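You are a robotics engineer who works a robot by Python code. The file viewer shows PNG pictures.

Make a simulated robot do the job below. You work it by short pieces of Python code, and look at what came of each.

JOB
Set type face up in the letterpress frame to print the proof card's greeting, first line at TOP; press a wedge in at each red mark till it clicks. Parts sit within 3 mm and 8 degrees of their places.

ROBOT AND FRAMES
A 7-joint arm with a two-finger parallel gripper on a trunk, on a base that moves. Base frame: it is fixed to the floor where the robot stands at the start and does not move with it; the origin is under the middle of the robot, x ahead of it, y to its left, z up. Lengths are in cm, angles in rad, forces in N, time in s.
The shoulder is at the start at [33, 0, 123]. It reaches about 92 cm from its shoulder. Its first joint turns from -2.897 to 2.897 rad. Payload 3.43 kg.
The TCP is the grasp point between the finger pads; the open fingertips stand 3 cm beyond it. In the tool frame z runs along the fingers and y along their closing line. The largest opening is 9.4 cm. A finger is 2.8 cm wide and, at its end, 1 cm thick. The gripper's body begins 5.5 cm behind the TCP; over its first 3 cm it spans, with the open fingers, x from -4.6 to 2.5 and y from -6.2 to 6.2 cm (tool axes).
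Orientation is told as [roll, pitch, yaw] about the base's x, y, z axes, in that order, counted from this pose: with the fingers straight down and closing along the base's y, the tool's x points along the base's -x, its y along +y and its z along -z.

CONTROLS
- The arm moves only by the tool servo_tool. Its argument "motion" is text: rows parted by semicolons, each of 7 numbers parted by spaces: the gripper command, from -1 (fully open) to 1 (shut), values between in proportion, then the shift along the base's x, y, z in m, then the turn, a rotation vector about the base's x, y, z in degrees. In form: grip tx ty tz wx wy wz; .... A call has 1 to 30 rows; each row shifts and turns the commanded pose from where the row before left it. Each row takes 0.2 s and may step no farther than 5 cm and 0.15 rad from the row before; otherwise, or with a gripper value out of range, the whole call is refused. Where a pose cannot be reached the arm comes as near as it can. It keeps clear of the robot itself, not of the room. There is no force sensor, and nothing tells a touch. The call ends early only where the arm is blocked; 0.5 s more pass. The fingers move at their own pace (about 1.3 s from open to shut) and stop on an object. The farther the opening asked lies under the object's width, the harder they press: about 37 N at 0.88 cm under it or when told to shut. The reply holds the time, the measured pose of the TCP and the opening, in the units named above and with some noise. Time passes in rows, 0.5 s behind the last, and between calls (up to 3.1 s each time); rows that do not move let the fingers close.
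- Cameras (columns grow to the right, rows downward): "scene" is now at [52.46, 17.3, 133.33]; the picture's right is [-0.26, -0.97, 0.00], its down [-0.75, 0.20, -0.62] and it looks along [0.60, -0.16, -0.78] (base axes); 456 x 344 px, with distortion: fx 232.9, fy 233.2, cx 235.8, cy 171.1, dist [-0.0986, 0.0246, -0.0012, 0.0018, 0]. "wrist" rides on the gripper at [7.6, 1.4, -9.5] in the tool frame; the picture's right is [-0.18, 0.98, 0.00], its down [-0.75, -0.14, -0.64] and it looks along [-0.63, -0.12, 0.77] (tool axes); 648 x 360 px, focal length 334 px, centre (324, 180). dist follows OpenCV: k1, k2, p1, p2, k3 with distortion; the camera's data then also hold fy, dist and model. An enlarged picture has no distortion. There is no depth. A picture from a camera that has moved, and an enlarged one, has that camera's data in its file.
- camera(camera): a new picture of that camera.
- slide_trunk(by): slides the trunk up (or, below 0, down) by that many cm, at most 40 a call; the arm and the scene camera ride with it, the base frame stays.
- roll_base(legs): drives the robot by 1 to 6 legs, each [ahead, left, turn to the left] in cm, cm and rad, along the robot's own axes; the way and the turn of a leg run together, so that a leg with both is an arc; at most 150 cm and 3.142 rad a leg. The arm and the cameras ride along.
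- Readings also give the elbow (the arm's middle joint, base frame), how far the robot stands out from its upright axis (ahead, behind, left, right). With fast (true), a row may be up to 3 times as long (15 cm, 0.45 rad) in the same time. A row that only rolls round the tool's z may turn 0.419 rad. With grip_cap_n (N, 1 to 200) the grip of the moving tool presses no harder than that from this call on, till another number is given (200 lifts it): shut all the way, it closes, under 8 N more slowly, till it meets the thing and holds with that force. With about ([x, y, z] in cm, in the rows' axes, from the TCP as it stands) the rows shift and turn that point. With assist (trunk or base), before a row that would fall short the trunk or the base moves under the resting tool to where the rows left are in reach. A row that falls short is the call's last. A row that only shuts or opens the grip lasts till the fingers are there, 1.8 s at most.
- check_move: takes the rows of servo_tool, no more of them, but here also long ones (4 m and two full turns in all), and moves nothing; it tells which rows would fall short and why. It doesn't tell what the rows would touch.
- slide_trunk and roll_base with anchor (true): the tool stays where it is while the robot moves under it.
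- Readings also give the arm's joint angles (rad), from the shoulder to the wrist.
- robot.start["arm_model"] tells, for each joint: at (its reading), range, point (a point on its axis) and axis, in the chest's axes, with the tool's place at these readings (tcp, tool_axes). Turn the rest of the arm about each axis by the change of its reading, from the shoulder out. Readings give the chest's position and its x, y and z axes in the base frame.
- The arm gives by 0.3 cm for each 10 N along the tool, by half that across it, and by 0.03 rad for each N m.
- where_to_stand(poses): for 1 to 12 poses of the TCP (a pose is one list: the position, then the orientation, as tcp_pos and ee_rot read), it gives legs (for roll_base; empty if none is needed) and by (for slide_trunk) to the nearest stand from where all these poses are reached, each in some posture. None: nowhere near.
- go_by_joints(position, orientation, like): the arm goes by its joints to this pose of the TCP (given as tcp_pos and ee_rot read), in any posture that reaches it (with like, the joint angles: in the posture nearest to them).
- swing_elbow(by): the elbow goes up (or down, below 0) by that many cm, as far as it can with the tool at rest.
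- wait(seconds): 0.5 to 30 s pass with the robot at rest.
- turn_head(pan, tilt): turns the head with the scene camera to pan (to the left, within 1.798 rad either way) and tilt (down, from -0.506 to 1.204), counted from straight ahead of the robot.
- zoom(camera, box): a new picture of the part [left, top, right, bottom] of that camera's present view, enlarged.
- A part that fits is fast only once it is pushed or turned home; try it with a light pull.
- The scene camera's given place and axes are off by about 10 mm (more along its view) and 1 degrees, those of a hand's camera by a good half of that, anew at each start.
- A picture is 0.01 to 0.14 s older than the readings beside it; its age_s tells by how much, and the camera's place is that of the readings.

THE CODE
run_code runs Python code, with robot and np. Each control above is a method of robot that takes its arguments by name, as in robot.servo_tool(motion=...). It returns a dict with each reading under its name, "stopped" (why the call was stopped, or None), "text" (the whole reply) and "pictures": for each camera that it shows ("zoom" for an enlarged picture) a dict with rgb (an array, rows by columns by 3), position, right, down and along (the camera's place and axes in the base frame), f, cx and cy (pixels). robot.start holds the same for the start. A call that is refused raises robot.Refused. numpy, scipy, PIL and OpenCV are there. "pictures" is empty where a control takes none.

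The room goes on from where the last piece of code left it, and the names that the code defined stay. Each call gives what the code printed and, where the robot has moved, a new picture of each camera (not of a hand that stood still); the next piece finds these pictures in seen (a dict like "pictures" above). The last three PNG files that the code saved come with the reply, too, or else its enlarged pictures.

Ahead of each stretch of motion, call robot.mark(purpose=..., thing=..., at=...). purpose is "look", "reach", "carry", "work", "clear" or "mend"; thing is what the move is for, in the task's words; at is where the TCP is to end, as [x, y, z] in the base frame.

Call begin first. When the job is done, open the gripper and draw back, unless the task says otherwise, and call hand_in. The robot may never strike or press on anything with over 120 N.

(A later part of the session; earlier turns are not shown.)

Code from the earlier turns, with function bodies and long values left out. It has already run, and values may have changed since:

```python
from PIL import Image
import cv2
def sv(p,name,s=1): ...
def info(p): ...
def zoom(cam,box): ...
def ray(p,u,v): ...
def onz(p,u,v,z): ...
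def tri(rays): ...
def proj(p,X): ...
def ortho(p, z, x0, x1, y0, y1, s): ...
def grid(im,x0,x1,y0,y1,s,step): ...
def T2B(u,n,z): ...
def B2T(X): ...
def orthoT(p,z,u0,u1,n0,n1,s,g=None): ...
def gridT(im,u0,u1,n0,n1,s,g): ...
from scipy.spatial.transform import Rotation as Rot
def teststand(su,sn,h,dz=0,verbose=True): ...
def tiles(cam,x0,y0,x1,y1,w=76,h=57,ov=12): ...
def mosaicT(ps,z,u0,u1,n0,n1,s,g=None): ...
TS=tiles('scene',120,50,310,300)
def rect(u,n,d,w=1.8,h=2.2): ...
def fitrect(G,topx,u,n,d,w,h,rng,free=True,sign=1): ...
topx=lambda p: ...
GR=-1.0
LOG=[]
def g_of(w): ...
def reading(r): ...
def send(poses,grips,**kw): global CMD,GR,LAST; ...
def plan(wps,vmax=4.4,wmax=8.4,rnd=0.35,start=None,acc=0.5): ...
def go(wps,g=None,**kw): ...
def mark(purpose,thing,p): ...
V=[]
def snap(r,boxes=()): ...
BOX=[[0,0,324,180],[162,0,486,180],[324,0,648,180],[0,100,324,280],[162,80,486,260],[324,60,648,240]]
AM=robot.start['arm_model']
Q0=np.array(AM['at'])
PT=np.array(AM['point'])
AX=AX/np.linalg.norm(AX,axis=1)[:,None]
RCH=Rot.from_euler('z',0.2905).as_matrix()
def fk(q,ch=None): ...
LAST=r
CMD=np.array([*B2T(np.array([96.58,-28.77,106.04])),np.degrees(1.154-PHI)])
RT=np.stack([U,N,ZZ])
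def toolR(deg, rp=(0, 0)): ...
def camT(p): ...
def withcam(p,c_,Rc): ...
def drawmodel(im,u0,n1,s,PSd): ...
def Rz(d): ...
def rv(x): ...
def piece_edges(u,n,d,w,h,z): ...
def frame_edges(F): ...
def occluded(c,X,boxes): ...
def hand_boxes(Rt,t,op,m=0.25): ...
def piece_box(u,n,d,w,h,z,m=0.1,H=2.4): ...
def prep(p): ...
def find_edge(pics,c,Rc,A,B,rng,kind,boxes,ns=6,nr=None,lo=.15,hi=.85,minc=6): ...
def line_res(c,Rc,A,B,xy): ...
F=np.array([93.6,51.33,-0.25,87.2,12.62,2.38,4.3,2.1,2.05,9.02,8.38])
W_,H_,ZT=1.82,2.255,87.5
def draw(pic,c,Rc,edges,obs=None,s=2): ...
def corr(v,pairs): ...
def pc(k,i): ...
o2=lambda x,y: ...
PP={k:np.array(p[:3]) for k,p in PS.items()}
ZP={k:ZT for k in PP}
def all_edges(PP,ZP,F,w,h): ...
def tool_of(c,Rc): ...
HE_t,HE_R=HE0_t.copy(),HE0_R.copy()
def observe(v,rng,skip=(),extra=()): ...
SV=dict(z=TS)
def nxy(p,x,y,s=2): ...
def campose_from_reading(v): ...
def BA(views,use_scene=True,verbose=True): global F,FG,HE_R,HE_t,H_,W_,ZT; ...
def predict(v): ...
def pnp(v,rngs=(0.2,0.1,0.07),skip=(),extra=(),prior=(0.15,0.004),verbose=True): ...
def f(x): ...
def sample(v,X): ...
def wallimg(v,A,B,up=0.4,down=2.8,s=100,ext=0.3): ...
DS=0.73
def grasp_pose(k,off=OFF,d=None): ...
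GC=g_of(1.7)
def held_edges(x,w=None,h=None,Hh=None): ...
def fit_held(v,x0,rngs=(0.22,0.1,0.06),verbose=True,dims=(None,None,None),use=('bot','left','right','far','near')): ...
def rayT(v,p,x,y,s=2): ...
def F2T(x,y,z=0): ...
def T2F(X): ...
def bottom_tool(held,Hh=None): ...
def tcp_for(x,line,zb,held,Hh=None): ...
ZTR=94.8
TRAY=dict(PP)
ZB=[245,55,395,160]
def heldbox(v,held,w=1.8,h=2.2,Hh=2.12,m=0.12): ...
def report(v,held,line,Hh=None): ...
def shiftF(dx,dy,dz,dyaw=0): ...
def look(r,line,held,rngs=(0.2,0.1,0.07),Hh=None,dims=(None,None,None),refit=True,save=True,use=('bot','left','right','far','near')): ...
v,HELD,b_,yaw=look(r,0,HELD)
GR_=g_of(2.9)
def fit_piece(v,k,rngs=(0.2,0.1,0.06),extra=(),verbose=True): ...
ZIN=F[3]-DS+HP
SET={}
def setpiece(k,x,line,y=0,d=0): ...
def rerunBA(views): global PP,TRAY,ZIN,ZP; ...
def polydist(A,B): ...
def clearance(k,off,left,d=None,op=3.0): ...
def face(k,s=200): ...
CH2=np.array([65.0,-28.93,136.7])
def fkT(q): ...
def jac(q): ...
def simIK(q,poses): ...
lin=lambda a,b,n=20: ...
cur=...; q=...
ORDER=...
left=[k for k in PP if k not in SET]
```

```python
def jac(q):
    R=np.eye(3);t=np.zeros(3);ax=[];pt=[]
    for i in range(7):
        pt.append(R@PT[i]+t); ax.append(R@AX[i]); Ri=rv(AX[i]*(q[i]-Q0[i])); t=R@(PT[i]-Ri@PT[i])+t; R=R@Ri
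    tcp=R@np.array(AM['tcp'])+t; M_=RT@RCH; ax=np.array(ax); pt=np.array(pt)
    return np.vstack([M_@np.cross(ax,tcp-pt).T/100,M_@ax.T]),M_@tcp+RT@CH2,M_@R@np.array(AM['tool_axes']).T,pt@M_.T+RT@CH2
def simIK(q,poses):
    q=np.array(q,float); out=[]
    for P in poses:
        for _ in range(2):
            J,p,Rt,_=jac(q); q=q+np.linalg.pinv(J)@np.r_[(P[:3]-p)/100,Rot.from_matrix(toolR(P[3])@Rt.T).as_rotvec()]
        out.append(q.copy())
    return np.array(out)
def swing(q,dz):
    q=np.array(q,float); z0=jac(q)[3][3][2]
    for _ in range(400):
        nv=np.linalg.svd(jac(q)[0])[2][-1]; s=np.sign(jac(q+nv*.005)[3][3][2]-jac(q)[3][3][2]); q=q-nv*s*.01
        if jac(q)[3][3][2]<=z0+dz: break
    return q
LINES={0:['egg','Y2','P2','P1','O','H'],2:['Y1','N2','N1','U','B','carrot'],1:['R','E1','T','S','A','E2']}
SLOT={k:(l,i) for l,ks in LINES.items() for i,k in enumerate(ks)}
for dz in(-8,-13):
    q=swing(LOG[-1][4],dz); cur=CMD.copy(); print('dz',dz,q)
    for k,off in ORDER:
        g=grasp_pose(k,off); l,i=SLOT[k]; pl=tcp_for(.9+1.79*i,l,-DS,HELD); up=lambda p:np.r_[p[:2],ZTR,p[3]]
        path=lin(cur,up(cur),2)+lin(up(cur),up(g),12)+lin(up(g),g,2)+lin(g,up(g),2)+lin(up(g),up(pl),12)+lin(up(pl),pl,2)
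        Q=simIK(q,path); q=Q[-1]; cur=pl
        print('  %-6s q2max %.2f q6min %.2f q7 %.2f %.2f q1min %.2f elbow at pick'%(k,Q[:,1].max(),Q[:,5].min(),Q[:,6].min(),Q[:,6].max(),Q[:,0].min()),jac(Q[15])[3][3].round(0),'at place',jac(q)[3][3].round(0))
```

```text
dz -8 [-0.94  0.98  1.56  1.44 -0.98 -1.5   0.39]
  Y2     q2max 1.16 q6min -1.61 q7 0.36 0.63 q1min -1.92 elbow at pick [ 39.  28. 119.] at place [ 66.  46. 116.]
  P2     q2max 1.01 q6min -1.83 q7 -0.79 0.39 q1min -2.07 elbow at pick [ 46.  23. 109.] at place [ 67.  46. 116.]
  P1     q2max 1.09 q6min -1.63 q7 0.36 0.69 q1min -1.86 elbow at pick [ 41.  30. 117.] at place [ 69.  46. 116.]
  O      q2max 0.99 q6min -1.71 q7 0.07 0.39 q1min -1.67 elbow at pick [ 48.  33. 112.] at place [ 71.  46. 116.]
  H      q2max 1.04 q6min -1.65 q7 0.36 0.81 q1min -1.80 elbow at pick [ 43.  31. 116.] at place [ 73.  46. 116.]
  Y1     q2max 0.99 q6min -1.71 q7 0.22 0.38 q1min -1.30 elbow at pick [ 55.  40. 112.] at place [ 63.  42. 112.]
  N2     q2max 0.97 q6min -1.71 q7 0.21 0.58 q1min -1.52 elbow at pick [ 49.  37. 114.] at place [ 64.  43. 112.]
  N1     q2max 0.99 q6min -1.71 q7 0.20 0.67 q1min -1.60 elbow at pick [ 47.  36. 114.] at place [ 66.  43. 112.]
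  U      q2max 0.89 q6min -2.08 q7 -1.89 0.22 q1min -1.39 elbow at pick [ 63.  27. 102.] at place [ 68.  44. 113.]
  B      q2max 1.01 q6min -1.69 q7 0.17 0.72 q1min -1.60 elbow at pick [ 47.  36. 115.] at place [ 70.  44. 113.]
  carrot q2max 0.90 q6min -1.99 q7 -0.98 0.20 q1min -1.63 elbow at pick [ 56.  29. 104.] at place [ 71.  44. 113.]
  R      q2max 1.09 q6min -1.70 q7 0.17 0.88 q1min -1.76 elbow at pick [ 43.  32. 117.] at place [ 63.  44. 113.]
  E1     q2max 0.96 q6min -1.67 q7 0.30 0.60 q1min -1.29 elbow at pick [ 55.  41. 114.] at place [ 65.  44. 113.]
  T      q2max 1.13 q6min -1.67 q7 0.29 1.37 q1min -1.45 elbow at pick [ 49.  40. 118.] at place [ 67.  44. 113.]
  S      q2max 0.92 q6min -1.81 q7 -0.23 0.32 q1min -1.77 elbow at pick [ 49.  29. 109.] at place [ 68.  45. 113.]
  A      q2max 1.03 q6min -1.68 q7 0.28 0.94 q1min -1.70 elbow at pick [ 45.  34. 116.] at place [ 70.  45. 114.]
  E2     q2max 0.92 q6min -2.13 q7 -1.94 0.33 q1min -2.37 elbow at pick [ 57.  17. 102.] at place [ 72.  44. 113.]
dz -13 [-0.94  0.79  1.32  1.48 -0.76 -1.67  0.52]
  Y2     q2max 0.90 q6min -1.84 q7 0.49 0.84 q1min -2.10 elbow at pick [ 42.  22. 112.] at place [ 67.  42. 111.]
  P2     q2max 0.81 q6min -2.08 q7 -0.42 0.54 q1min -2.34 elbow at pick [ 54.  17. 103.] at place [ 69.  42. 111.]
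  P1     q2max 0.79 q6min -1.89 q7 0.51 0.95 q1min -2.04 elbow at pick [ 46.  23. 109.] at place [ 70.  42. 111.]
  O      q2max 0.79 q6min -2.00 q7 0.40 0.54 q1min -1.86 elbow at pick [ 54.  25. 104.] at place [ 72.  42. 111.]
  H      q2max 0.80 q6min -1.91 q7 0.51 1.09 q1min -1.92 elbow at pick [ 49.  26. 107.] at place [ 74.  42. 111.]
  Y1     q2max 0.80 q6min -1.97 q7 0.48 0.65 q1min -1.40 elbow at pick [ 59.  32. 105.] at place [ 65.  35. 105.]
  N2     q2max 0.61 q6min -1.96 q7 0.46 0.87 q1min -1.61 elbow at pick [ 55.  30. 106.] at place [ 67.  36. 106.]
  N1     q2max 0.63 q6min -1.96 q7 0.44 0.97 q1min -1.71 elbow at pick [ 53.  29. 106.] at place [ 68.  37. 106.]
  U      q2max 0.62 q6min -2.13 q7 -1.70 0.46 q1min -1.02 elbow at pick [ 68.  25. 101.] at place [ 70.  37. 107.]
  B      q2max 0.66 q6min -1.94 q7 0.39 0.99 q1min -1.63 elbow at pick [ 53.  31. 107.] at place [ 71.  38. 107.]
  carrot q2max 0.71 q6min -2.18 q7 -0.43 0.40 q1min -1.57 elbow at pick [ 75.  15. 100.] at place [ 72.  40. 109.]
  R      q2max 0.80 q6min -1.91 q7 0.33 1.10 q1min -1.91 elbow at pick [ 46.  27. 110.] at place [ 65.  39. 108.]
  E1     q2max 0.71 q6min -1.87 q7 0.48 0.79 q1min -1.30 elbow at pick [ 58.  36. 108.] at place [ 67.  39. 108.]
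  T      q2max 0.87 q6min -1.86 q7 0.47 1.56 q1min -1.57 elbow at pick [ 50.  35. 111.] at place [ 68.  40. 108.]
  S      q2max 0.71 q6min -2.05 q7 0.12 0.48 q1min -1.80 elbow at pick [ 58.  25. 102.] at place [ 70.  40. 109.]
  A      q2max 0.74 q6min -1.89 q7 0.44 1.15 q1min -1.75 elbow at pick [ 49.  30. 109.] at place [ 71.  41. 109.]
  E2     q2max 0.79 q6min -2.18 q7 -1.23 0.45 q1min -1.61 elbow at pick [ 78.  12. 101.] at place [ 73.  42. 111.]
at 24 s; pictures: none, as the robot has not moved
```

```python
ORDER=[('Y2',.62),('P2',.65),('P1',.7),('O',.7),('H',.7),('Y1',.7),('N2',-.3),('N1',.7),('U',.62),('B',.7),('carrot',.7),('R',.7),('E1',.7),('T',-1.0),('S',.7),('A',.7),('E2',.7)]
OFFS=dict(ORDER); NAME=lambda k:(k if k in('egg','carrot') else k[0])+' type'
mark('clear','egg type',np.r_[CMD[:2],94.2])
r=go([np.r_[CMD[:2],94.2,CMD[3]]])
r=robot.swing_elbow(by=-6.5); print(r['joint angles'],r['elbow'],reading(r)-CMD,r['stopped'])
k='Y2'; g=grasp_pose(k,OFFS[k]); hov=g+[0,0,1.7,0]
mark('reach',NAME(k),g)
ps=plan([np.r_[hov[:2],94.2,hov[3]],hov],rnd=0.45)
r=send(ps,[g_of(3.2)]*len(ps)); print(r['elbow'])
def look_pick(r,k,save=True):
    v=snap(r,BOX); predict(v); pnp(v,rngs=(0.25,0.12,0.07),prior=(0.2,0.005))
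    x=fit_piece(v,k,rngs=(0.1,0.06)); print(k,'seen - model',x-PP[k])
    if save:
        E=all_edges(PP,ZP,F,W_,H_); Image.fromarray(draw(v['pic'],v['c'],v['R'],E.values(),v['obs'],2)[:480]).save('a.png')
    return v
v=look_pick(r,k)
```

```text
t=25.0 rows=3 cmd [95.41 56.14 94.2   0.97] err [-0.05 -0.04 -0.11  0.06] rp [0.001, 0.0] open 2.92 stop None j [-0.87, 1.31, 1.88, 1.47, -1.32, -1.25, 0.24] trunk [-56.3, 4.7]
[-0.929, 1.108, 1.646, 1.482, -1.112, -1.463, 0.316] [79.98, 0.64, 119.67] [-0.01 -0.03 -0.1   0.06] None
t=28.2 rows=9 cmd [67.14 44.21 92.43  0.24] err [-0.29 -0.14  0.04 -0.24] rp [0.003, -0.001] open 3.22 stop None j [-1.85, 1.24, 2.09, 2.09, -1.01, -1.32, 0.53] trunk [-56.3, 4.7]
[49.15, 1.99, 123.1]
pnp n=100 med=0.26 tip-cmd [-0.03  -0.318  0.081 -0.09 ] tilt(deg u,n) [-0.2   0.49] sd [0.015 0.01  0.02 ]
Y2 seen - model [ 0.    0.   -0.76]
at 28 s; pictures: scene, wrist, a.png
```

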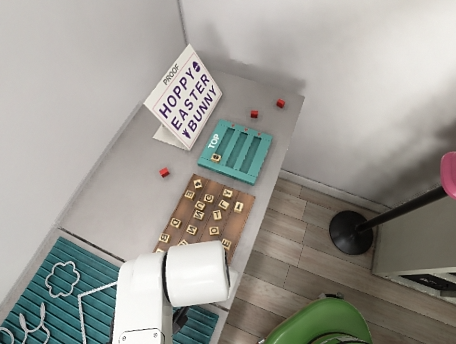

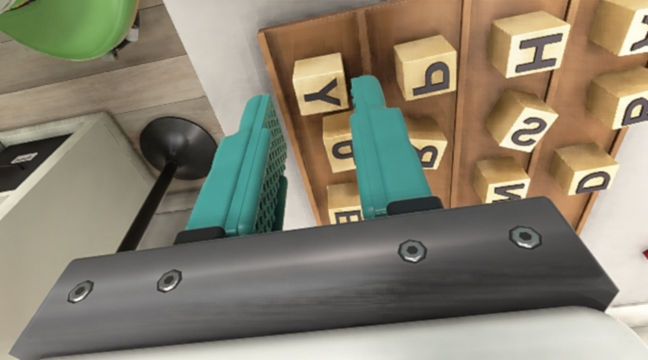

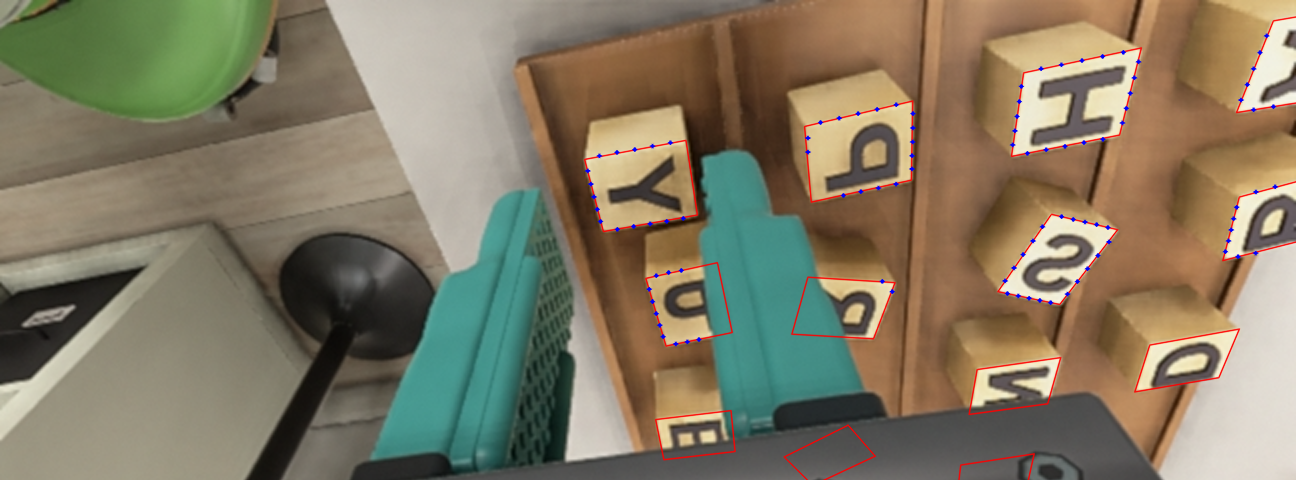

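```python
def relook(r):
    r2=dict(r); r2['pictures']={}; return r2
v2=look_pick(relook(r),k,save=False)
print(v['pic']['position'],v2['pic']['position'],v['pic']['age_s'],v2['pic']['age_s'],[p['age_s'] for p in v['z']])
```

```text
pnp n=100 med=0.27 tip-cmd [-0.029 -0.318  0.081 -0.09 ] tilt(deg u,n) [-0.22  0.48] sd [0.015 0.01  0.02 ]
Y2 seen - model [ 0.   0.  -0.7]
[ 74.54   0.98 102.05] [ 74.54   0.98 102.05] 0.023 0.023 [0.023, 0.023, 0.023, 0.023, 0.023, 0.023]
at 28 s; pictures: 213_zoom.png, 214_zoom.png, 215_zoom.png
```

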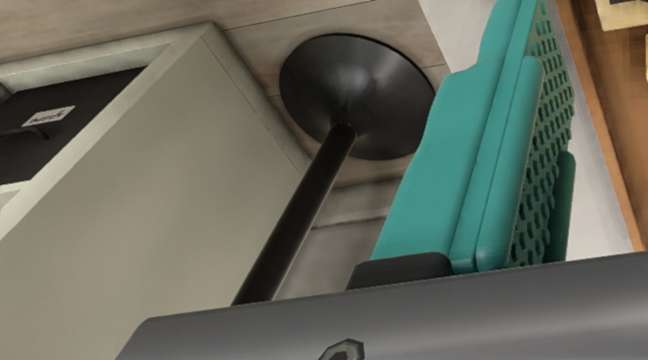

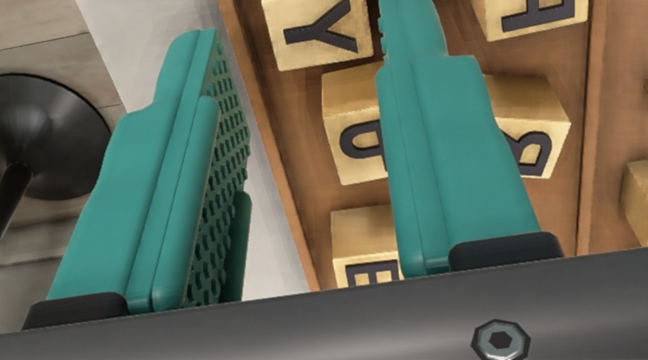

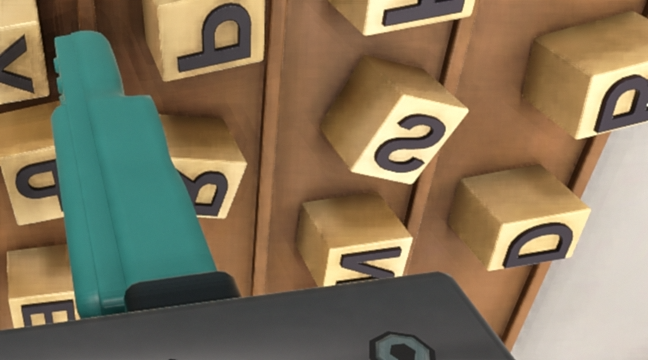

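```python
def descend_rows(v,k,d=None,gain=0.9):
    g=grasp_pose(k,OFFS[k],d); tgt=g-gain*(v['eff']-v['cmd']); D=tgt-CMD
    return [CMD+D*[.9,.9,.3,.9],CMD+D*[1,1,.8,1],tgt]
ps=descend_rows(v,k)
r=send(ps+[ps[-1]],[GR]*3+[GC])
def look_grip(r,k):
    v=snap(r,BOX+[ZB]); predict(v); pnp(v,rngs=(0.25,0.12,0.07),skip=(k,),extra=[piece_box(*PP[k],W_,H_,ZT)],prior=(0.2,0.005))
    x0=np.r_[v['Rt'].T@(np.r_[PP[k][:2],ZT]-v['t']),0,0,0]; print('expected',x0[:3]); x0[1]=0
    h=fit_held(v,x0)
    Image.fromarray(draw(v['z'][-1],HE_t,HE_R,[e[:2] for e in held_edges(h).values()],v['hobs'],2)[:,200:1100]).save('a.png')
    return v,h
v,HELD=look_grip(r,k)
```

```text
t=30.3 rows=4 cmd [67.17 44.5  90.66  0.32] err [-0.06 -0.17 -0.05 -0.32] rp [0.002, 0.001] open 2.13 stop None j [-1.84, 1.22, 2.11, 2.04, -0.99, -1.29, 0.54] trunk [-56.3, 4.7]
pnp n=71 med=0.31 tip-cmd [ 0.025 -0.275 -0.04  -0.139] tilt(deg u,n) [-0.14  0.36] sd [0.016 0.008 0.022]
expected [ 0.67 -0.    1.89]
held [0.649 0.018 1.93 ] [ 0.31 -0.75 -0.15] n 50 med 0.14
at 30 s; pictures: scene, wrist, a.png
```

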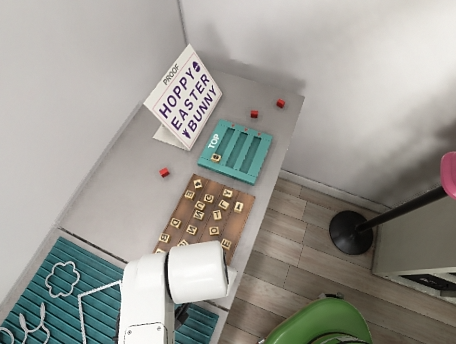

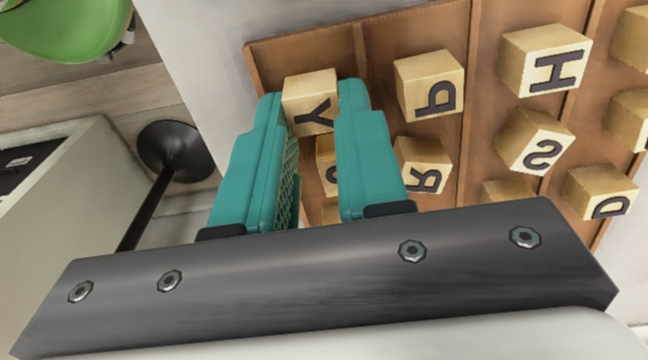

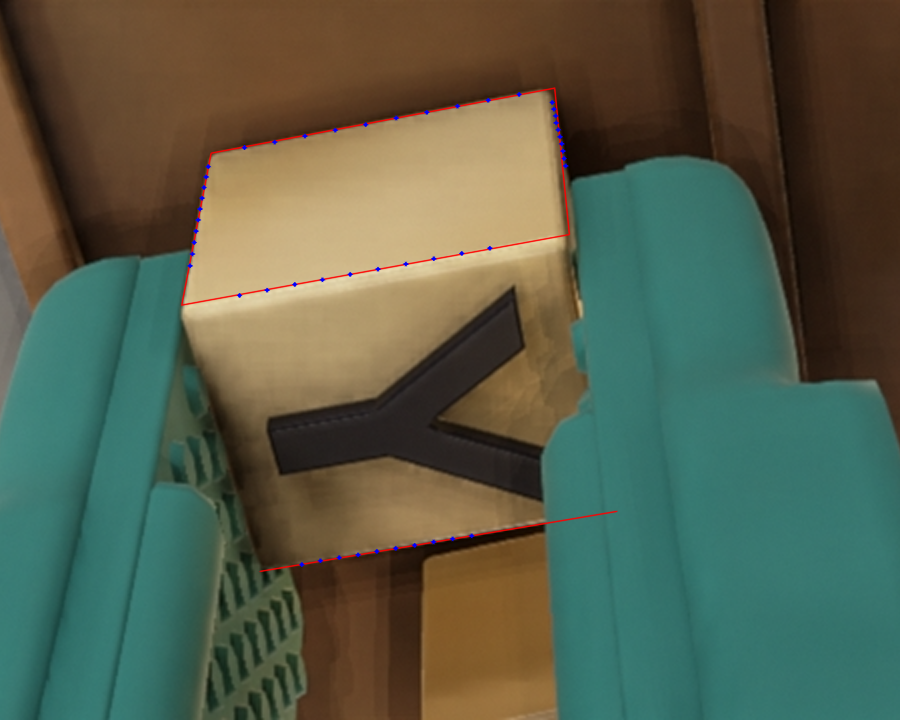

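```python
def travel(tgt,ztop,vmax=4.6,wmax=8.45):
    """lift, flow across with eased ends, and sink onto tgt"""
    a=CMD.copy(); tgt=np.array(tgt,float); need=max(np.linalg.norm(tgt[:2]-a[:2])/vmax,abs(tgt[3]-a[3])/wmax)
    up=[.08,.45,.85]; dn=[.8,.5,.22,.05]; m=max(0,int(np.ceil(need-sum(up)-sum(dn))))
    w=np.array(up+[1]*m+dn); s=np.r_[0,np.cumsum(w)/w.sum(),1]; n=len(s)
    z=np.full(n,ztop); z[0]=a[2]+(ztop-a[2])*.45; z[1]=a[2]+(ztop-a[2])*.92
    z[-3]=ztop+(tgt[2]-ztop)*.12; z[-2]=ztop+(tgt[2]-ztop)*.55; z[-1]=tgt[2]
    return [np.r_[a[:2]+(tgt[:2]-a[:2])*s[i],z[i],a[3]+(tgt[3]-a[3])*s[i]] for i in range(n)]
BIAS=np.array([-0.17,-0.1,-0.08,-0.13]); PITCH=1.79
def carry(k,held,x=None,gap=0.42):
    l,i=SLOT[k]; x=(PITCH*(i+.5) if x is None else x)
    hov=tcp_for(x+gap,l,0.35,held)-BIAS
    mark('carry',NAME(k),tcp_for(x,l,-DS,held)); ps=travel(hov,ZTR)
    PP.pop(k,None); r=send(ps,[GC]*len(ps)); print(r['elbow']); return r
def look(r,line,held,rngs=(0.25,0.12,0.07),Hh=None,dims=(None,None,None),use=('bot','left','right','far','near'),refit=True):
    v=snap(r,BOX+[ZB]); predict(v)
    if refit:
        h=fit_held(v,held,rngs=(0.15,0.08,0.06),dims=dims,use=use)
        d=(h[:3]-HE_t)/(h[2]-HE_t[2]); h[:3]-=d*(h[2]-held[2])*0.7   # depth along the ray is weakly seen; keep the grip's depth
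        held=h
    pnp(v,rngs=rngs,skip=tuple(SET),extra=[heldbox(v,held)]+[piece_box(*PP[j],W_,H_,ZP[j]) for j in SET],prior=(0.25,0.006)); b,yaw=report(v,held,line,Hh)
    for j in SET:
        if SET[j]==line and T2F(np.r_[PP[j][:2],0])[0]>b[0]-5.5:
            x=fit_piece(v,j,rngs=(0.12,0.06),extra=[heldbox(v,held,m=0.03)]); print('  ',j,'at',(T2F(np.r_[x[:2],0])[:2]-[0,(1-line)*F[6]]).round(3),'turn %.1f'%(x[2]-F[2]))
    E=all_edges(PP,ZP,F,W_,H_); Image.fromarray(draw(v['z'][1],v['c'],v['R'],E.values(),v['obs'],2)).save('a.png')
    return v,held,b,yaw
r=carry(k,HELD)
v,HELD,b_,yaw=look(r,0,HELD)
```

```text
t=33.5 rows=14 cmd [97.56 56.19 92.49  0.95] err [-0.12 -0.09 -0.14  0.08] rp [0.003, -0.002] open 2.13 stop None j [-0.86, 1.07, 1.62, 1.4, -1.08, -1.44, 0.33] trunk [-56.3, 4.7]
[81.48, -0.8, 118.81]
held [0.609 0.031 1.934] [ 0.19  3.51 -0.17] n 50 med 0.34
pnp n=87 med=0.37 tip-cmd [-0.077 -0.067 -0.18   0.192] tilt(deg u,n) [ 0.37 -0.02] sd [0.019 0.01  0.015]
bottom centre in channel [3.086 0.044 0.247] yaw 0.50 lean [-3.14 -0.25]
   egg at [0.88 0.01] turn 0.6
at 34 s; pictures: scene, wrist, a.png
```

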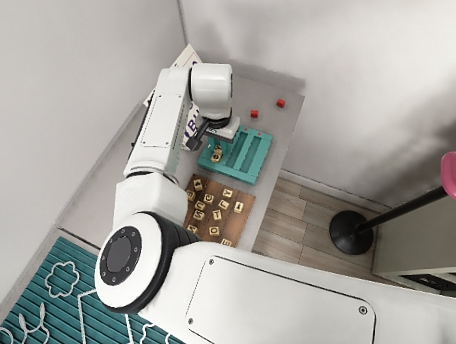

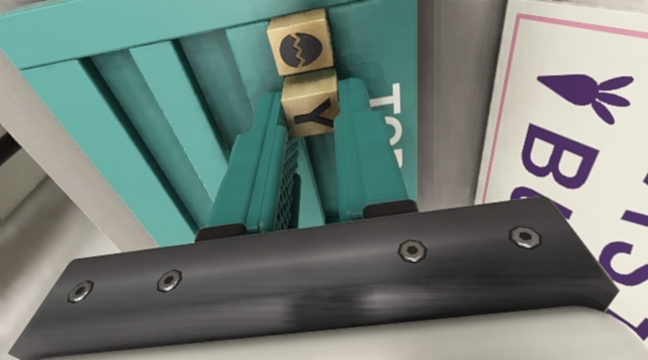

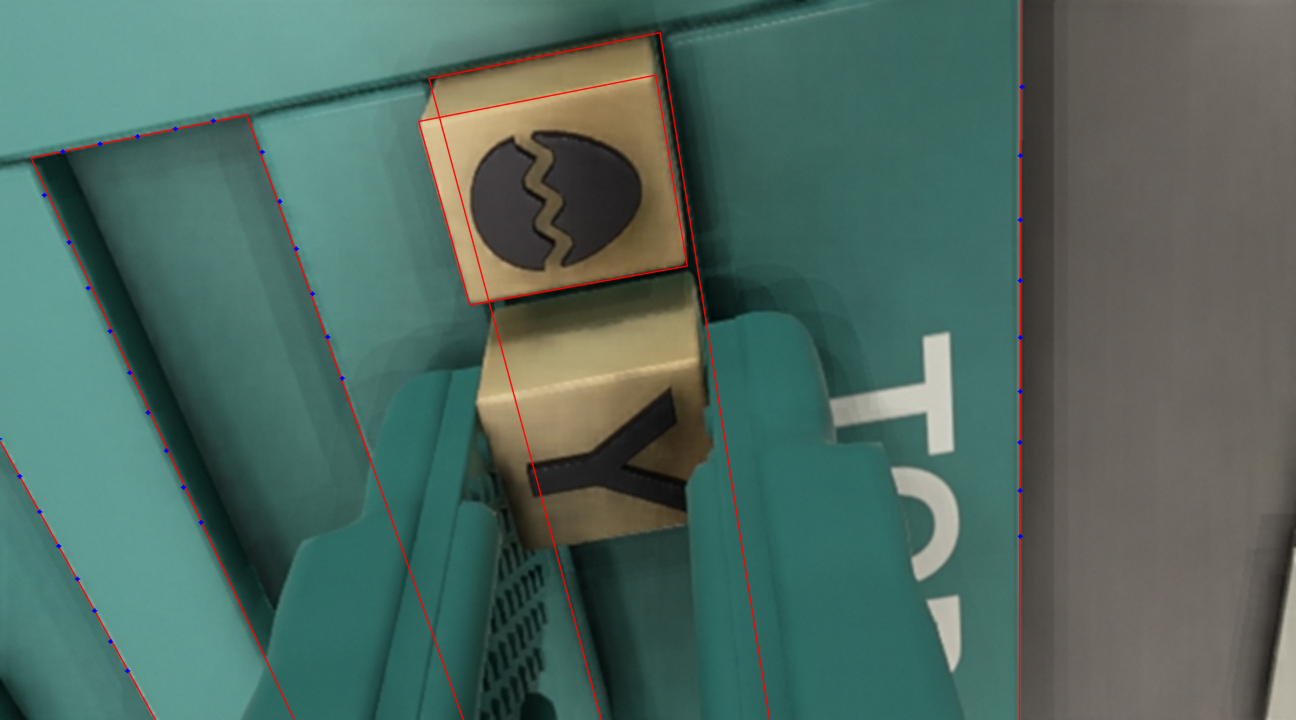

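```python
HELD=V[-2]['held'].copy()
h=fit_held(v,HELD,rngs=(0.06,),use=('left','right','far','near')); print('moved in hand',(h-HELD)[:3])
b_,yaw=report(v,HELD,0)
def insert_rows(b,yaw,x,push=0.04,zb=None):
    dy=-b[1]; dx=x-push-b[0]; dz=(-DS if zb is None else zb)-b[2]-0.01; dw=-yaw*0.8
    return [shiftF(0,dy,-(b[2]-0.12),dw),shiftF(dx*.15,dy,-(b[2]+0.3),dw),shiftF(dx*.6,dy,dz+0.06,dw),shiftF(dx,dy,dz,dw)]
ps=insert_rows(b_,yaw,PITCH*1.5)
r=send(ps+[ps[-1]],[GC]*4+[GR_])
def look_set(r,k,held):
    l,i=SLOT[k]; v=snap(r,BOX+[ZB]); predict(v); setpiece(k,PITCH*(i+.5),l); ZP[k]=F[3]+1.35
    pnp(v,skip=tuple(SET),extra=[piece_box(*PP[j],W_,H_,ZP[j]) for j in SET],prior=(0.25,0.006)); report(v,held,l)
    for j in SET:
        if SET[j]==l and SLOT[j][1]>=i-2:
            x=fit_piece(v,j,rngs=(0.15,0.06)); print('  ',j,'at',(T2F(np.r_[x[:2],0])[:2]-[0,(1-l)*F[6]]).round(3),'turn %.1f'%(x[2]-F[2]))
    E=all_edges(PP,ZP,F,W_,H_); Image.fromarray(draw(v['z'][1],v['c'],v['R'],E.values(),None,2)[:,250:1000]).save('a.png'); return v
v=look_set(r,k,HELD)
```

```text
held [0.659 0.029 1.918] [ 0.48 -0.4  -0.14] n 40 med 0.09
moved in hand [ 0.01  0.01 -0.01]
bottom centre in channel [3.205 0.027 0.246] yaw 0.46 lean [ 1.12 -0.34]
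t=35.0 rows=5 cmd [97.   56.15 91.51  0.58] err [-0.09  0.02 -0.08 -0.06] rp [0.001, -0.002] open 2.95 stop None j [-0.88, 1.06, 1.64, 1.4, -1.07, -1.43, 0.35] trunk [-56.3, 4.7]
pnp n=78 med=0.52 tip-cmd [-0.096 -0.008 -0.192 -0.157] tilt(deg u,n) [ 0.25 -0.08] sd [0.021 0.009 0.017]
bottom centre in channel [ 2.625  0.066 -0.75 ] yaw -0.26 lean [ 1.  -0.4]
   egg at [0.87 0.01] turn 0.4
   Y2 at [2.67 0.04] turn -0.1
at 35 s; pictures: scene, wrist, a.png
```

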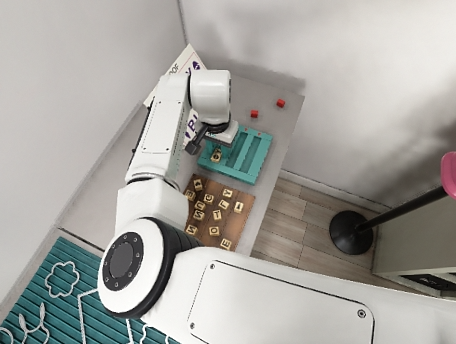

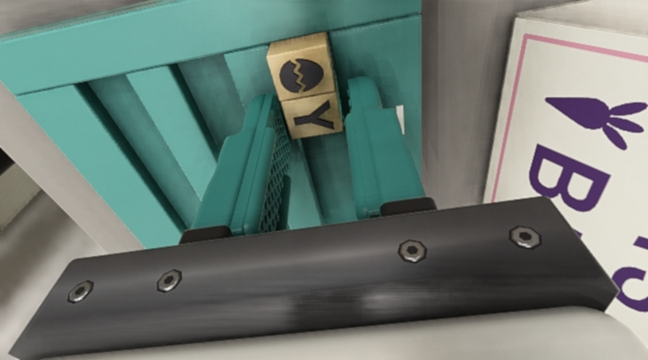

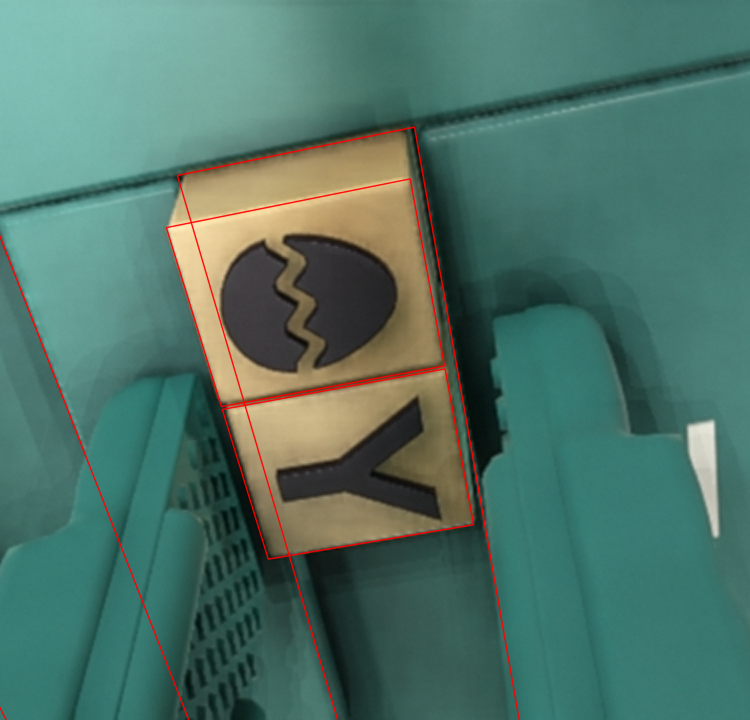

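```python
GO=g_of(3.0); HOLD=None; IMS={}
def crop(v,idx=1,edges=True):
    E=all_edges(PP,ZP,F,W_,H_); return draw(v['z'][idx],v['c'],v['R'],E.values() if edges else [],None,1)[:,110:540]
def montage(name='a.png'):
    ims=list(IMS.values()); h=max(i.shape[0] for i in ims); Image.fromarray(np.hstack([np.pad(i,((0,h-i.shape[0]),(0,4),(0,0))) for i in ims])).save(name)
def ok(r):
    assert not r['stopped'],r['stopped']; assert r['joint angles'][1]<1.4,'elbow high'
def release_and_reach(k,hov,g,go_=None):
    global HOLD
    go_=GO if go_ is None else go_
    ps=travel(hov,93.9); gs=[go_]*len(ps)
    if HOLD is not None:
        mark('clear',NAME(HOLD) if HOLD in SLOT else 'wedge',CMD); r=send([CMD.copy()],[go_]); ok(r); HOLD=None
    mark('reach',NAME(k) if k in SLOT else 'wedge',g); r=send(ps,gs); ok(r); return r
def pick(k):
    global HELD,HOLD
    IMS.clear(); g=grasp_pose(k,OFFS[k]); r=release_and_reach(k,g+[0,0,1.7,0],g)
    v=look_pick(r,k,save=False); IMS['hover']=crop(v); montage()
    x=fit_piece(v,k,rngs=(0.1,0.06)); assert len(v['obs'])>35 and np.all(abs(v['eff']-v['cmd'])<[.5,.5,.4,1.5]) and np.linalg.norm((x-PP[k])[:2])<0.08,'check hover'
    ps=descend_rows(v,k); r=send(ps+[ps[-1]],[GO]*3+[GC]); ok(r); HOLD=k
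    v,HELD=look_grip(r,k); IMS['grip']=draw(v['z'][-1],HE_t,HE_R,[e[:2] for e in held_edges(HELD).values()],None,1)[:,110:540]; montage()
    assert abs(r['opening']-2.12)<0.1 and abs(HELD[0]-OFFS[k])<0.2 and abs(HELD[2]-2)<0.2 and abs(HELD[1]-0.02)<0.05,'check grip'
def look_hover(r,l,held,dims=(None,None,None),use=('left','right','far','near')):
    v=snap(r,BOX+[ZB]); predict(v); h=fit_held(v,held,rngs=(0.07,),use=use,verbose=False,dims=dims); v['slip']=(h-held); print('moved in hand',(h-held)[:3],np.degrees((h-held)[4]).round(1))
    pnp(v,rngs=(0.25,0.12,0.07),skip=tuple(SET),extra=[heldbox(v,held)]+[piece_box(*PP[j],W_,H_,ZP[j]) for j in SET],prior=(0.25,0.006)); b,yaw=report(v,held,l,dims[2])
    for j in SET:
        if SET[j]==l and b[0]-4.6<T2F(np.r_[PP[j][:2],0])[0]:
            x=fit_piece(v,j,rngs=(0.1,0.06),extra=[heldbox(v,held,m=0.03)]); print('  ',j,'at',(T2F(np.r_[x[:2],0])[:2]-[0,(1-l)*F[6]]).round(3),'turn %.1f'%(x[2]-F[2]))
    return v,b,yaw
AIM=-0.025
def to_hover(k,x=None,gap=0.38):
    global HB_
    l,i=SLOT[k]; r=carry(k,HELD,x,gap); ok(r); v,b,yaw=look_hover(r,l,HELD); IMS['over']=crop(v); montage(); HB_=(b,yaw)
    assert len(v['obs'])>35 and abs(b[1])<0.3 and 0.08<b[2]<0.7 and abs(yaw)<1.5 and np.abs(v['slip'][:3]).max()<0.07,'check hover at channel'
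def insert(k,x=None,push=0.03):
    l,i=SLOT[k]; x=PITCH*(i+.5) if x is None else x; b,yaw=HB_
    r=send(insert_rows(b-[0,AIM,0],yaw,x,push),[GC]*4); ok(r)
    v,b,yaw=look_hover(r,l,HELD); setpiece(k,x,l); ZP[k]=F[3]+1.35; IMS['in']=crop(v); montage()
    assert b[2]<-0.6 and abs(b[0]-x)<0.15 and np.abs(v['slip'][:3]).max()<0.1,'check seat'
BIAS=np.array([-0.09,-0.05,-0.17,0.05])
def do(k): pick(k); to_hover(k); insert(k)
do('P2')
```

```text
t=39.1 rows=18 cmd [69.84 45.45 92.43 93.6 ] err [-0.13 -0.08  0.03 -0.21] rp [0.005, 0.001] open 2.95 stop None j [-1.94, 0.92, 1.9, 2.07, -0.86, -1.64, -0.92] trunk [-56.3, 4.7]
pnp n=123 med=0.35 tip-cmd [-0.06  -0.146  0.01  -0.213] tilt(deg u,n) [-0.35 -0.28] sd [0.008 0.015 0.024]
P2 seen - model [ 0.01 -0.01 -0.31]
t=40.8 rows=4 cmd [69.9  45.58 90.72 93.79] err [-0.09  0.09 -0.09  0.12] rp [0.006, 0.001] open 2.11 stop None j [-1.95, 0.91, 1.93, 2.03, -0.83, -1.6, -0.91] trunk [-56.3, 4.7]
pnp n=86 med=0.31 tip-cmd [-0.05  -0.032 -0.006  0.053] tilt(deg u,n) [-0.26 -0.3 ] sd [0.011 0.017 0.027]
expected [0.75 0.02 1.99]
held [0.731 0.019 2.044] [ 0.17 -0.89  0.13] n 50 med 0.13
t=44.9 rows=18 cmd [99.31 56.16 92.7   0.77] err [-0.16 -0.18  0.26 -0.03] rp [0.003, -0.002] open 2.11 stop None j [-0.82, 1.08, 1.61, 1.38, -1.09, -1.45, 0.32] trunk [-56.3, 4.7]
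[82.93, -1.51, 119.05]
moved in hand [ 0.    0.01 -0.  ] 0.5
pnp n=95 med=0.32 tip-cmd [-0.252 -0.07   0.1    0.022] tilt(deg u,n) [0.4  0.04] sd [0.027 0.009 0.015]
bottom centre in channel [ 4.701 -0.017  0.616] yaw -0.16 lean [ 1.29 -0.14]
   egg at [ 0.9 -0. ] turn 0.1
   Y2 at [2.65 0.04] turn -0.2
t=46.0 rows=4 cmd [99.05 56.15 91.34  0.9 ] err [-0.18 -0.13 -0.07 -0.21] rp [0.006, -0.001] open 2.11 stop None j [-0.82, 1.06, 1.61, 1.36, -1.07, -1.42, 0.33] trunk [-56.3, 4.7]
moved in hand [ 0.02  0.02 -0.03] 1.1
pnp n=86 med=0.47 tip-cmd [-0.132 -0.061 -0.001 -0.16 ] tilt(deg u,n) [0.31 0.22] sd [0.021 0.009 0.014]
bottom centre in channel [ 4.563 -0.013 -0.84 ] yaw -0.21 lean [1.2  0.04]
   egg at [0.93 0.01] turn -0.2
   Y2 at [2.69 0.05] turn -0.3
at 46 s; pictures: scene, wrist, a.png
```

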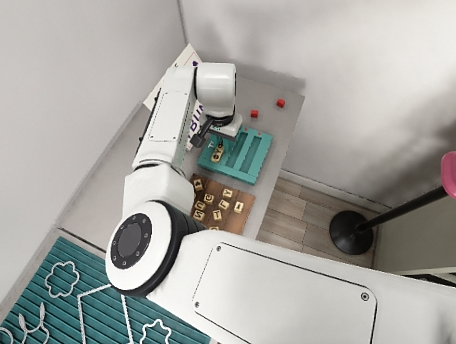

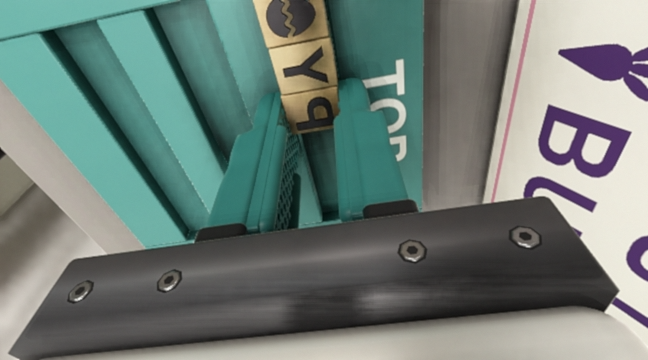

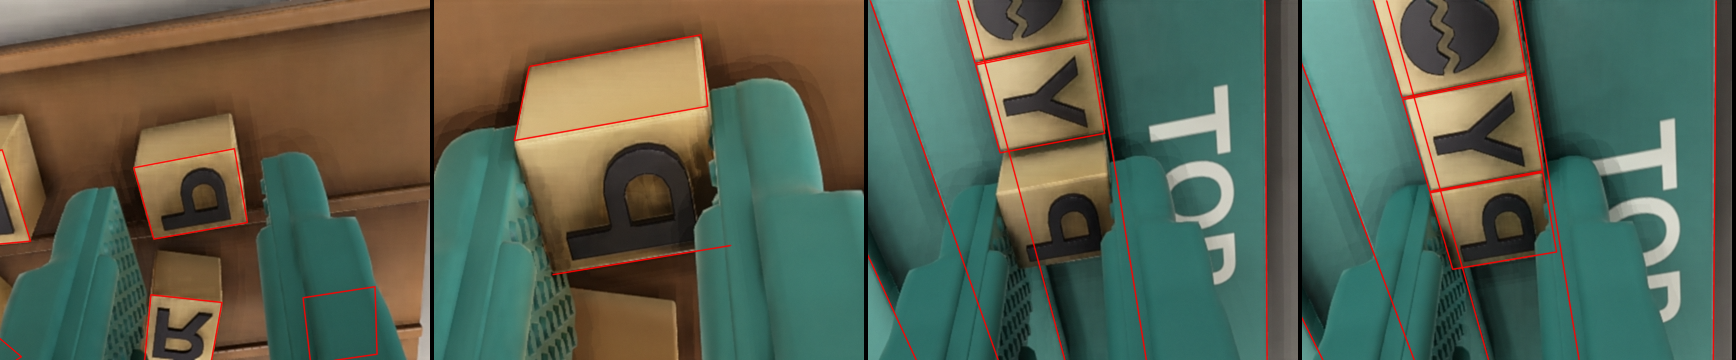

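```python
def look_hover(r,l,held,dims=(None,None,None),use=('left','right','far','near')):
    v=snap(r,BOX+[ZB]); predict(v); h=fit_held(v,held,rngs=(0.07,),use=use,verbose=False,dims=dims); v['slip']=(h-held)
    pnp(v,rngs=(0.25,0.12,0.07),skip=tuple(SET),extra=[heldbox(v,held)]+[piece_box(*PP[j],W_,H_,ZP[j]) for j in SET],prior=(0.25,0.006),verbose=False)
    pnp(v,rngs=(0.2,0.1,0.06),extra=[heldbox(v,held)],prior=(0.1,0.004))
    b,yaw=report(v,held,l,dims[2]); b[0]=T2F(v['t']+v['Rt']@held[:3])[0]; v['nb']={}; s='top x %.3f; slip %s'%(b[0],(h-held)[:3])
    for j in SET:
        if SET[j]==l and b[0]-4.6<T2F(np.r_[PP[j][:2],0])[0]:
            x=fit_piece(v,j,rngs=(0.1,0.06),extra=[heldbox(v,held,m=0.03)]); y=T2F(np.r_[x[:2],0])[:2]-[0,(1-l)*F[6]]; v['nb'][j]=y; s+='; %s at %s turn %.1f'%(j,y,x[2]-F[2])
    print(s); return v,b,yaw
PITCH=1.785
def insert(k,x=None,push=0.05):
    l,i=SLOT[k]; x=PITCH*(i+.5) if x is None else x; b,yaw=HB_
    r=send(insert_rows(b-[0,AIM,0],yaw,x,push),[GC]*4); ok(r)
    v,b,yaw=look_hover(r,l,HELD); setpiece(k,x,l,y=float(np.clip(b[1],-.05,.05))); ZP[k]=F[3]+1.35; IMS['in']=crop(v); montage()
    assert b[2]<-0.6 and abs(b[0]-x)<0.15 and np.abs(v['slip'][:3]).max()<0.1,'check seat'
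setpiece('egg',PITCH*.5,0,0.005);setpiece('Y2',PITCH*1.5,0,0.04);setpiece('P2',PITCH*2.5,0,-0.01)
for j in SET: ZP[j]=F[3]+1.35
BIAS=np.array([-0.15,-0.06,-0.03,0.05])
do('P1')
```

```text
t=47.0 rows=1 cmd [99.05 56.15 91.34  0.9 ] err [-0.16 -0.06  0.12 -0.15] rp [-0.001, 0.001] open 3.0 stop None j [-0.82, 1.06, 1.61, 1.35, -1.08, -1.43, 0.33] trunk [-56.3, 4.7]
t=50.4 rows=14 cmd [67.32 48.94 92.43  3.1 ] err [-0.02 -0.14  0.07 -0.18] rp [0.001, -0.003] open 3.0 stop None j [-1.78, 1.21, 2.0, 1.95, -1.07, -1.34, 0.57] trunk [-56.3, 4.7]
pnp n=94 med=0.32 tip-cmd [ 0.119 -0.259 -0.002 -0.024] tilt(deg u,n) [-0.07  0.18] sd [0.015 0.011 0.021]
P1 seen - model [ 0.03  0.01 -1.11]
t=51.9 rows=4 cmd [67.21 49.18 90.73  3.12] err [-0.11 -0.03 -0.04 -0.2 ] rp [0.001, -0.003] open 2.15 stop None j [-1.78, 1.19, 2.02, 1.9, -1.05, -1.31, 0.6] trunk [-56.3, 4.7]
pnp n=59 med=0.25 tip-cmd [-0.04  -0.176 -0.028 -0.201] tilt(deg u,n) [0.06 0.07] sd [0.023 0.014 0.032]
expected [ 0.55 -0.07  1.97]
held [0.546 0.019 1.981] [ 0.13 -0.33  0.09] n 41 med 0.12
t=55.3 rows=14 cmd [100.97  56.19  92.49   0.77] err [-0.02 -0.2   0.16 -0.03] rp [0.005, -0.001] open 2.15 stop None j [-0.76, 1.08, 1.59, 1.32, -1.09, -1.44, 0.32] trunk [-56.3, 4.7]
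[84.36, -2.7, 119.36]
pnp n=109 med=0.41 tip-cmd [-0.062 -0.129  0.029  0.003] tilt(deg u,n) [0.39 0.18] sd [0.013 0.008 0.015]
bottom centre in channel [ 6.722 -0.067  0.406] yaw -0.14 lean [0.72 0.05]
top x 6.695; slip [ 0.02  0.01 -0.02]; Y2 at [2.72 0.03] turn -0.0; P2 at [4.48 0.  ] turn -0.3
t=56.3 rows=4 cmd [100.48  56.23  91.35   0.88] err [-0.07  0.01  0.   -0.14] rp [0.005, -0.003] open 2.15 stop None j [-0.77, 1.06, 1.6, 1.31, -1.08, -1.42, 0.33] trunk [-56.3, 4.7]
pnp n=102 med=0.50 tip-cmd [-0.002 -0.083 -0.052 -0.1  ] tilt(deg u,n) [0.65 0.25] sd [0.1   0.008 0.014]
bottom centre in channel [ 6.29   0.021 -0.823] yaw -0.13 lean [0.98 0.11]
top x 6.254; slip [-0.06 -0.01  0.08]; Y2 at [2.63 0.04] turn -0.3; P2 at [4.41 0.01] turn -1.8
at 56 s; pictures: scene, wrist, a.png
```

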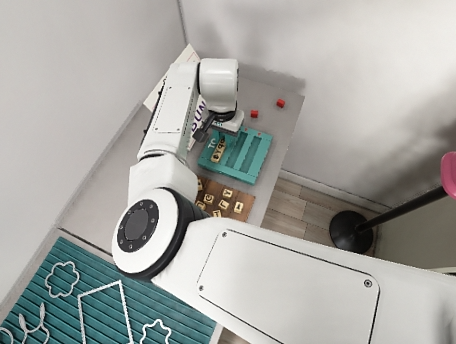

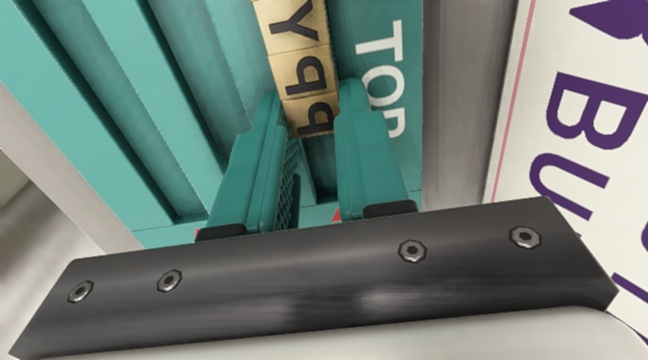

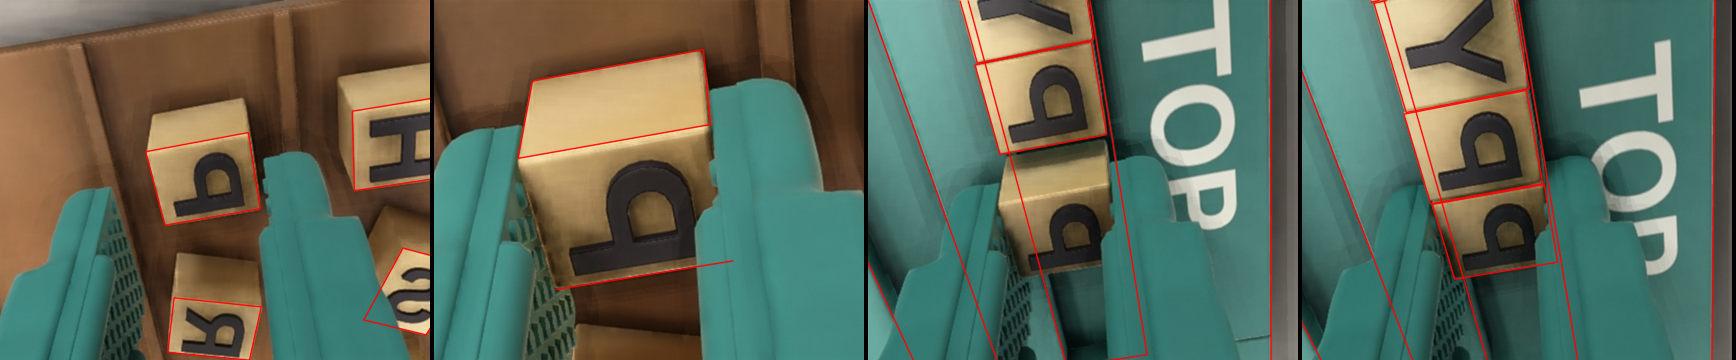

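```python
def observe(v,rng,skip=(),extra=()):
    c,Rc=v['c'],v['R']; E=all_edges(PP,ZP,F,W_,H_); obs=[]
    hb=(hand_boxes(*tool_of(c,Rc),v['open'],m=0.12) if 'open' in v else [])+list(extra)
    pb={k:piece_box(*p,W_,H_,ZP[k]) for k,p in PP.items()}
    for key,(A,B) in E.items():
        if key[1] in skip: continue
        q=((A+B)/2-c)@Rc
        if key[0]=='P':
            if q[2]<2 or abs(q[0]/q[2])>1.2: continue
            bx=[] if key[1] in SET else [b_ for k,b_ in pb.items() if k!=key[1] and k not in skip and np.linalg.norm(b_[1]-A)<4]
            o=find_edge(v['z'],c,Rc,A,B,min(rng,.15) if key[1] in SET else rng,'piece',hb+bx,ns=5)
        else:
            bx=[b_ for k,b_ in pb.items() if b_[1][0]>90 and k not in skip]; sh=np.linalg.norm(B-A)<4
            o=find_edge(v['z'],c,Rc,A,B,rng*1.3,'slot' if key[1]<3 else 'any',hb+bx,ns=5 if sh else 24,lo=.15 if sh else .03,hi=.85 if sh else .97)
        obs+=[(key,x) for x in o]
    v['obs']=obs; return obs
keep=PP.pop('P1'); del SET['P1']
v,b,yaw=look_hover(relook(LAST),0,HELD); PP['P1']=keep; SET['P1']=0
sv(zoom('wrist',[230,10,400,150]),'a.png',2)
def descend_rows(v,k,d=None):
    g=grasp_pose(k,OFFS[k],d); tgt=g-((v['eff']-v['cmd'])*[.6,1,.6,.7]+[0,.08,-.03,0]); D=tgt-CMD
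    return [CMD+D*[.9,.9,.3,.9],CMD+D*[1,1,.8,1],tgt]
for k in('O','H','Y1','N1','B','carrot','R','S','A','E2'): OFFS[k]=0.78
AIM=-0.04
```

```text
pnp n=120 med=0.47 tip-cmd [ 0.016 -0.081 -0.052 -0.146] tilt(deg u,n) [0.42 0.2 ] sd [0.011 0.007 0.013]
bottom centre in channel [ 6.304  0.023 -0.821] yaw -0.18 lean [0.75 0.06]
top x 6.276; slip [-0.05 -0.06  0.08]; Y2 at [2.66 0.04] turn -0.3; P2 at [4.44 0.02] turn -2.2
at 56 s; pictures: a.png
```

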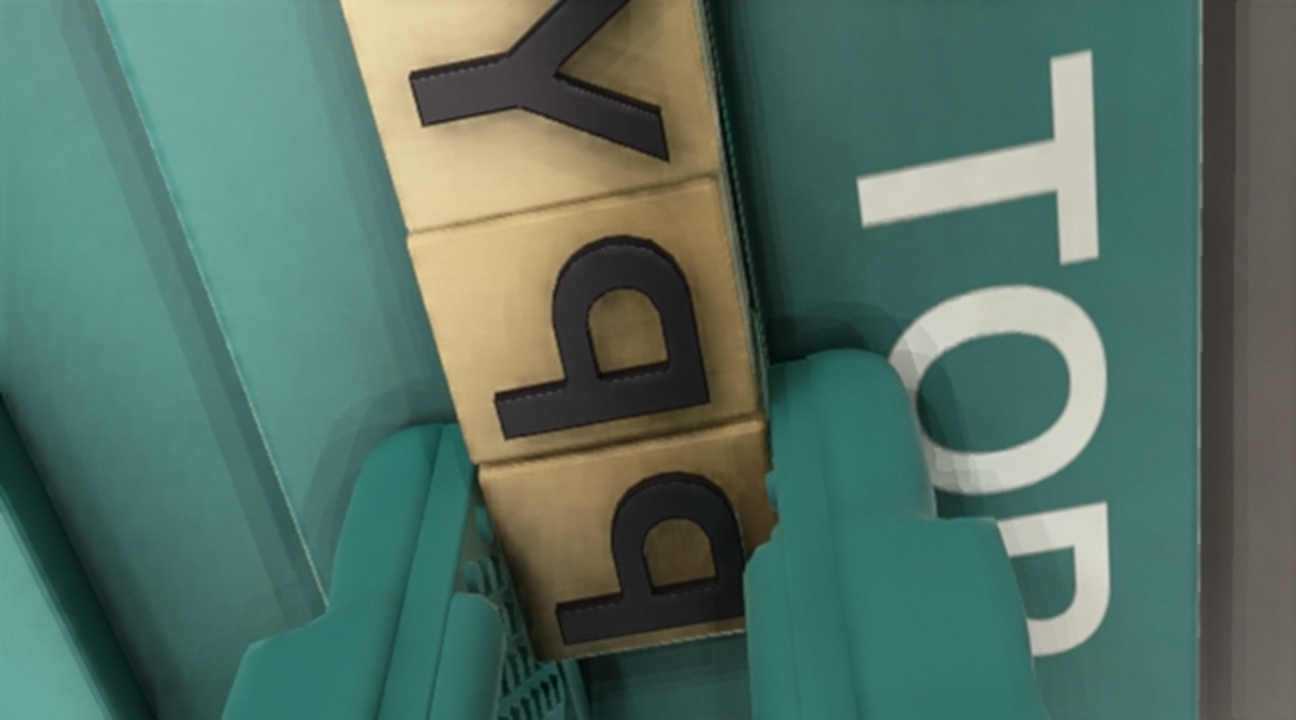

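```python
def insert(k,x=None,push=0.07):
    l,i=SLOT[k]; x=PITCH*(i+.5) if x is None else x; b,yaw=HB_
    r=send(insert_rows(b-[0,AIM,0],yaw,x,push),[GC]*4); ok(r)
    v,b,yaw=look_hover(r,l,HELD,use=('far',)); setpiece(k,x,l,y=float(np.clip(b[1],-.05,.05))); ZP[k]=F[3]+1.35; IMS['in']=crop(v,edges=False); montage()
    assert b[2]<-0.6 and abs(b[0]-x)<0.15 and np.abs(v['slip'][:3]).max()<0.1,'check seat'
BIAS=np.array([-0.1,-0.07,0.0,0.05])
do('O')
```

```text
t=57.2 rows=1 cmd [100.48  56.23  91.35   0.88] err [-0.1   0.06 -0.01 -0.14] rp [0.005, -0.001] open 3.0 stop None j [-0.77, 1.06, 1.6, 1.31, -1.08, -1.42, 0.33] trunk [-56.3, 4.7]
t=60.1 rows=12 cmd [77.   48.58 92.43 28.26] err [-0.03 -0.08 -0.02 -0.19] rp [0.003, -0.003] open 3.0 stop None j [-1.57, 1.06, 1.89, 1.94, -0.98, -1.49, -0.04] trunk [-56.3, 4.7]
pnp n=112 med=0.35 tip-cmd [-0.037 -0.065  0.001 -0.172] tilt(deg u,n) [-0.09  0.24] sd [0.01  0.009 0.013]
O seen - model [-0.01  0.01  0.11]
t=61.9 rows=4 cmd [77.02 48.57 90.76 28.38] err [-0.14  0.    0.06 -0.02] rp [0.001, -0.002] open 2.13 stop None j [-1.57, 1.04, 1.92, 1.92, -0.96, -1.46, -0.03] trunk [-56.3, 4.7]
pnp n=93 med=0.32 tip-cmd [-0.155 -0.105  0.016 -0.048] tilt(deg u,n) [-0.15  0.17] sd [0.008 0.008 0.013]
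expected [0.61 0.05 2.05]
held [0.544 0.024 2.028] [ 0.1  -0.55  0.13] n 50 med 0.08
Traceback (most recent call last):
  File "code43", line 8, in <module>
    do('O')
    ~~^^^^^
  File "code40", line 42, in do
    def do(k): pick(k); to_hover(k); insert(k)
               ~~~~^^^
  File "code40", line 23, in pick
    assert abs(r['opening']-2.12)<0.1 and abs(HELD[0]-OFFS[k])<0.2 and abs(HELD[2]-2)<0.2 and abs(HELD[1]-0.02)<0.05,'check grip'
           ^^^^^^^^^^^^^^^^^^^^^^^^^^^^^^^^^^^^^^^^^^^^^^^^^^^^^^^^^^^^^^^^^^^^^^^^^^^^^^^^^^^^^^^^^^^^^^^^^^^^^^^^^
AssertionError: check grip
at 62 s; pictures: scene, wrist, a.png
```

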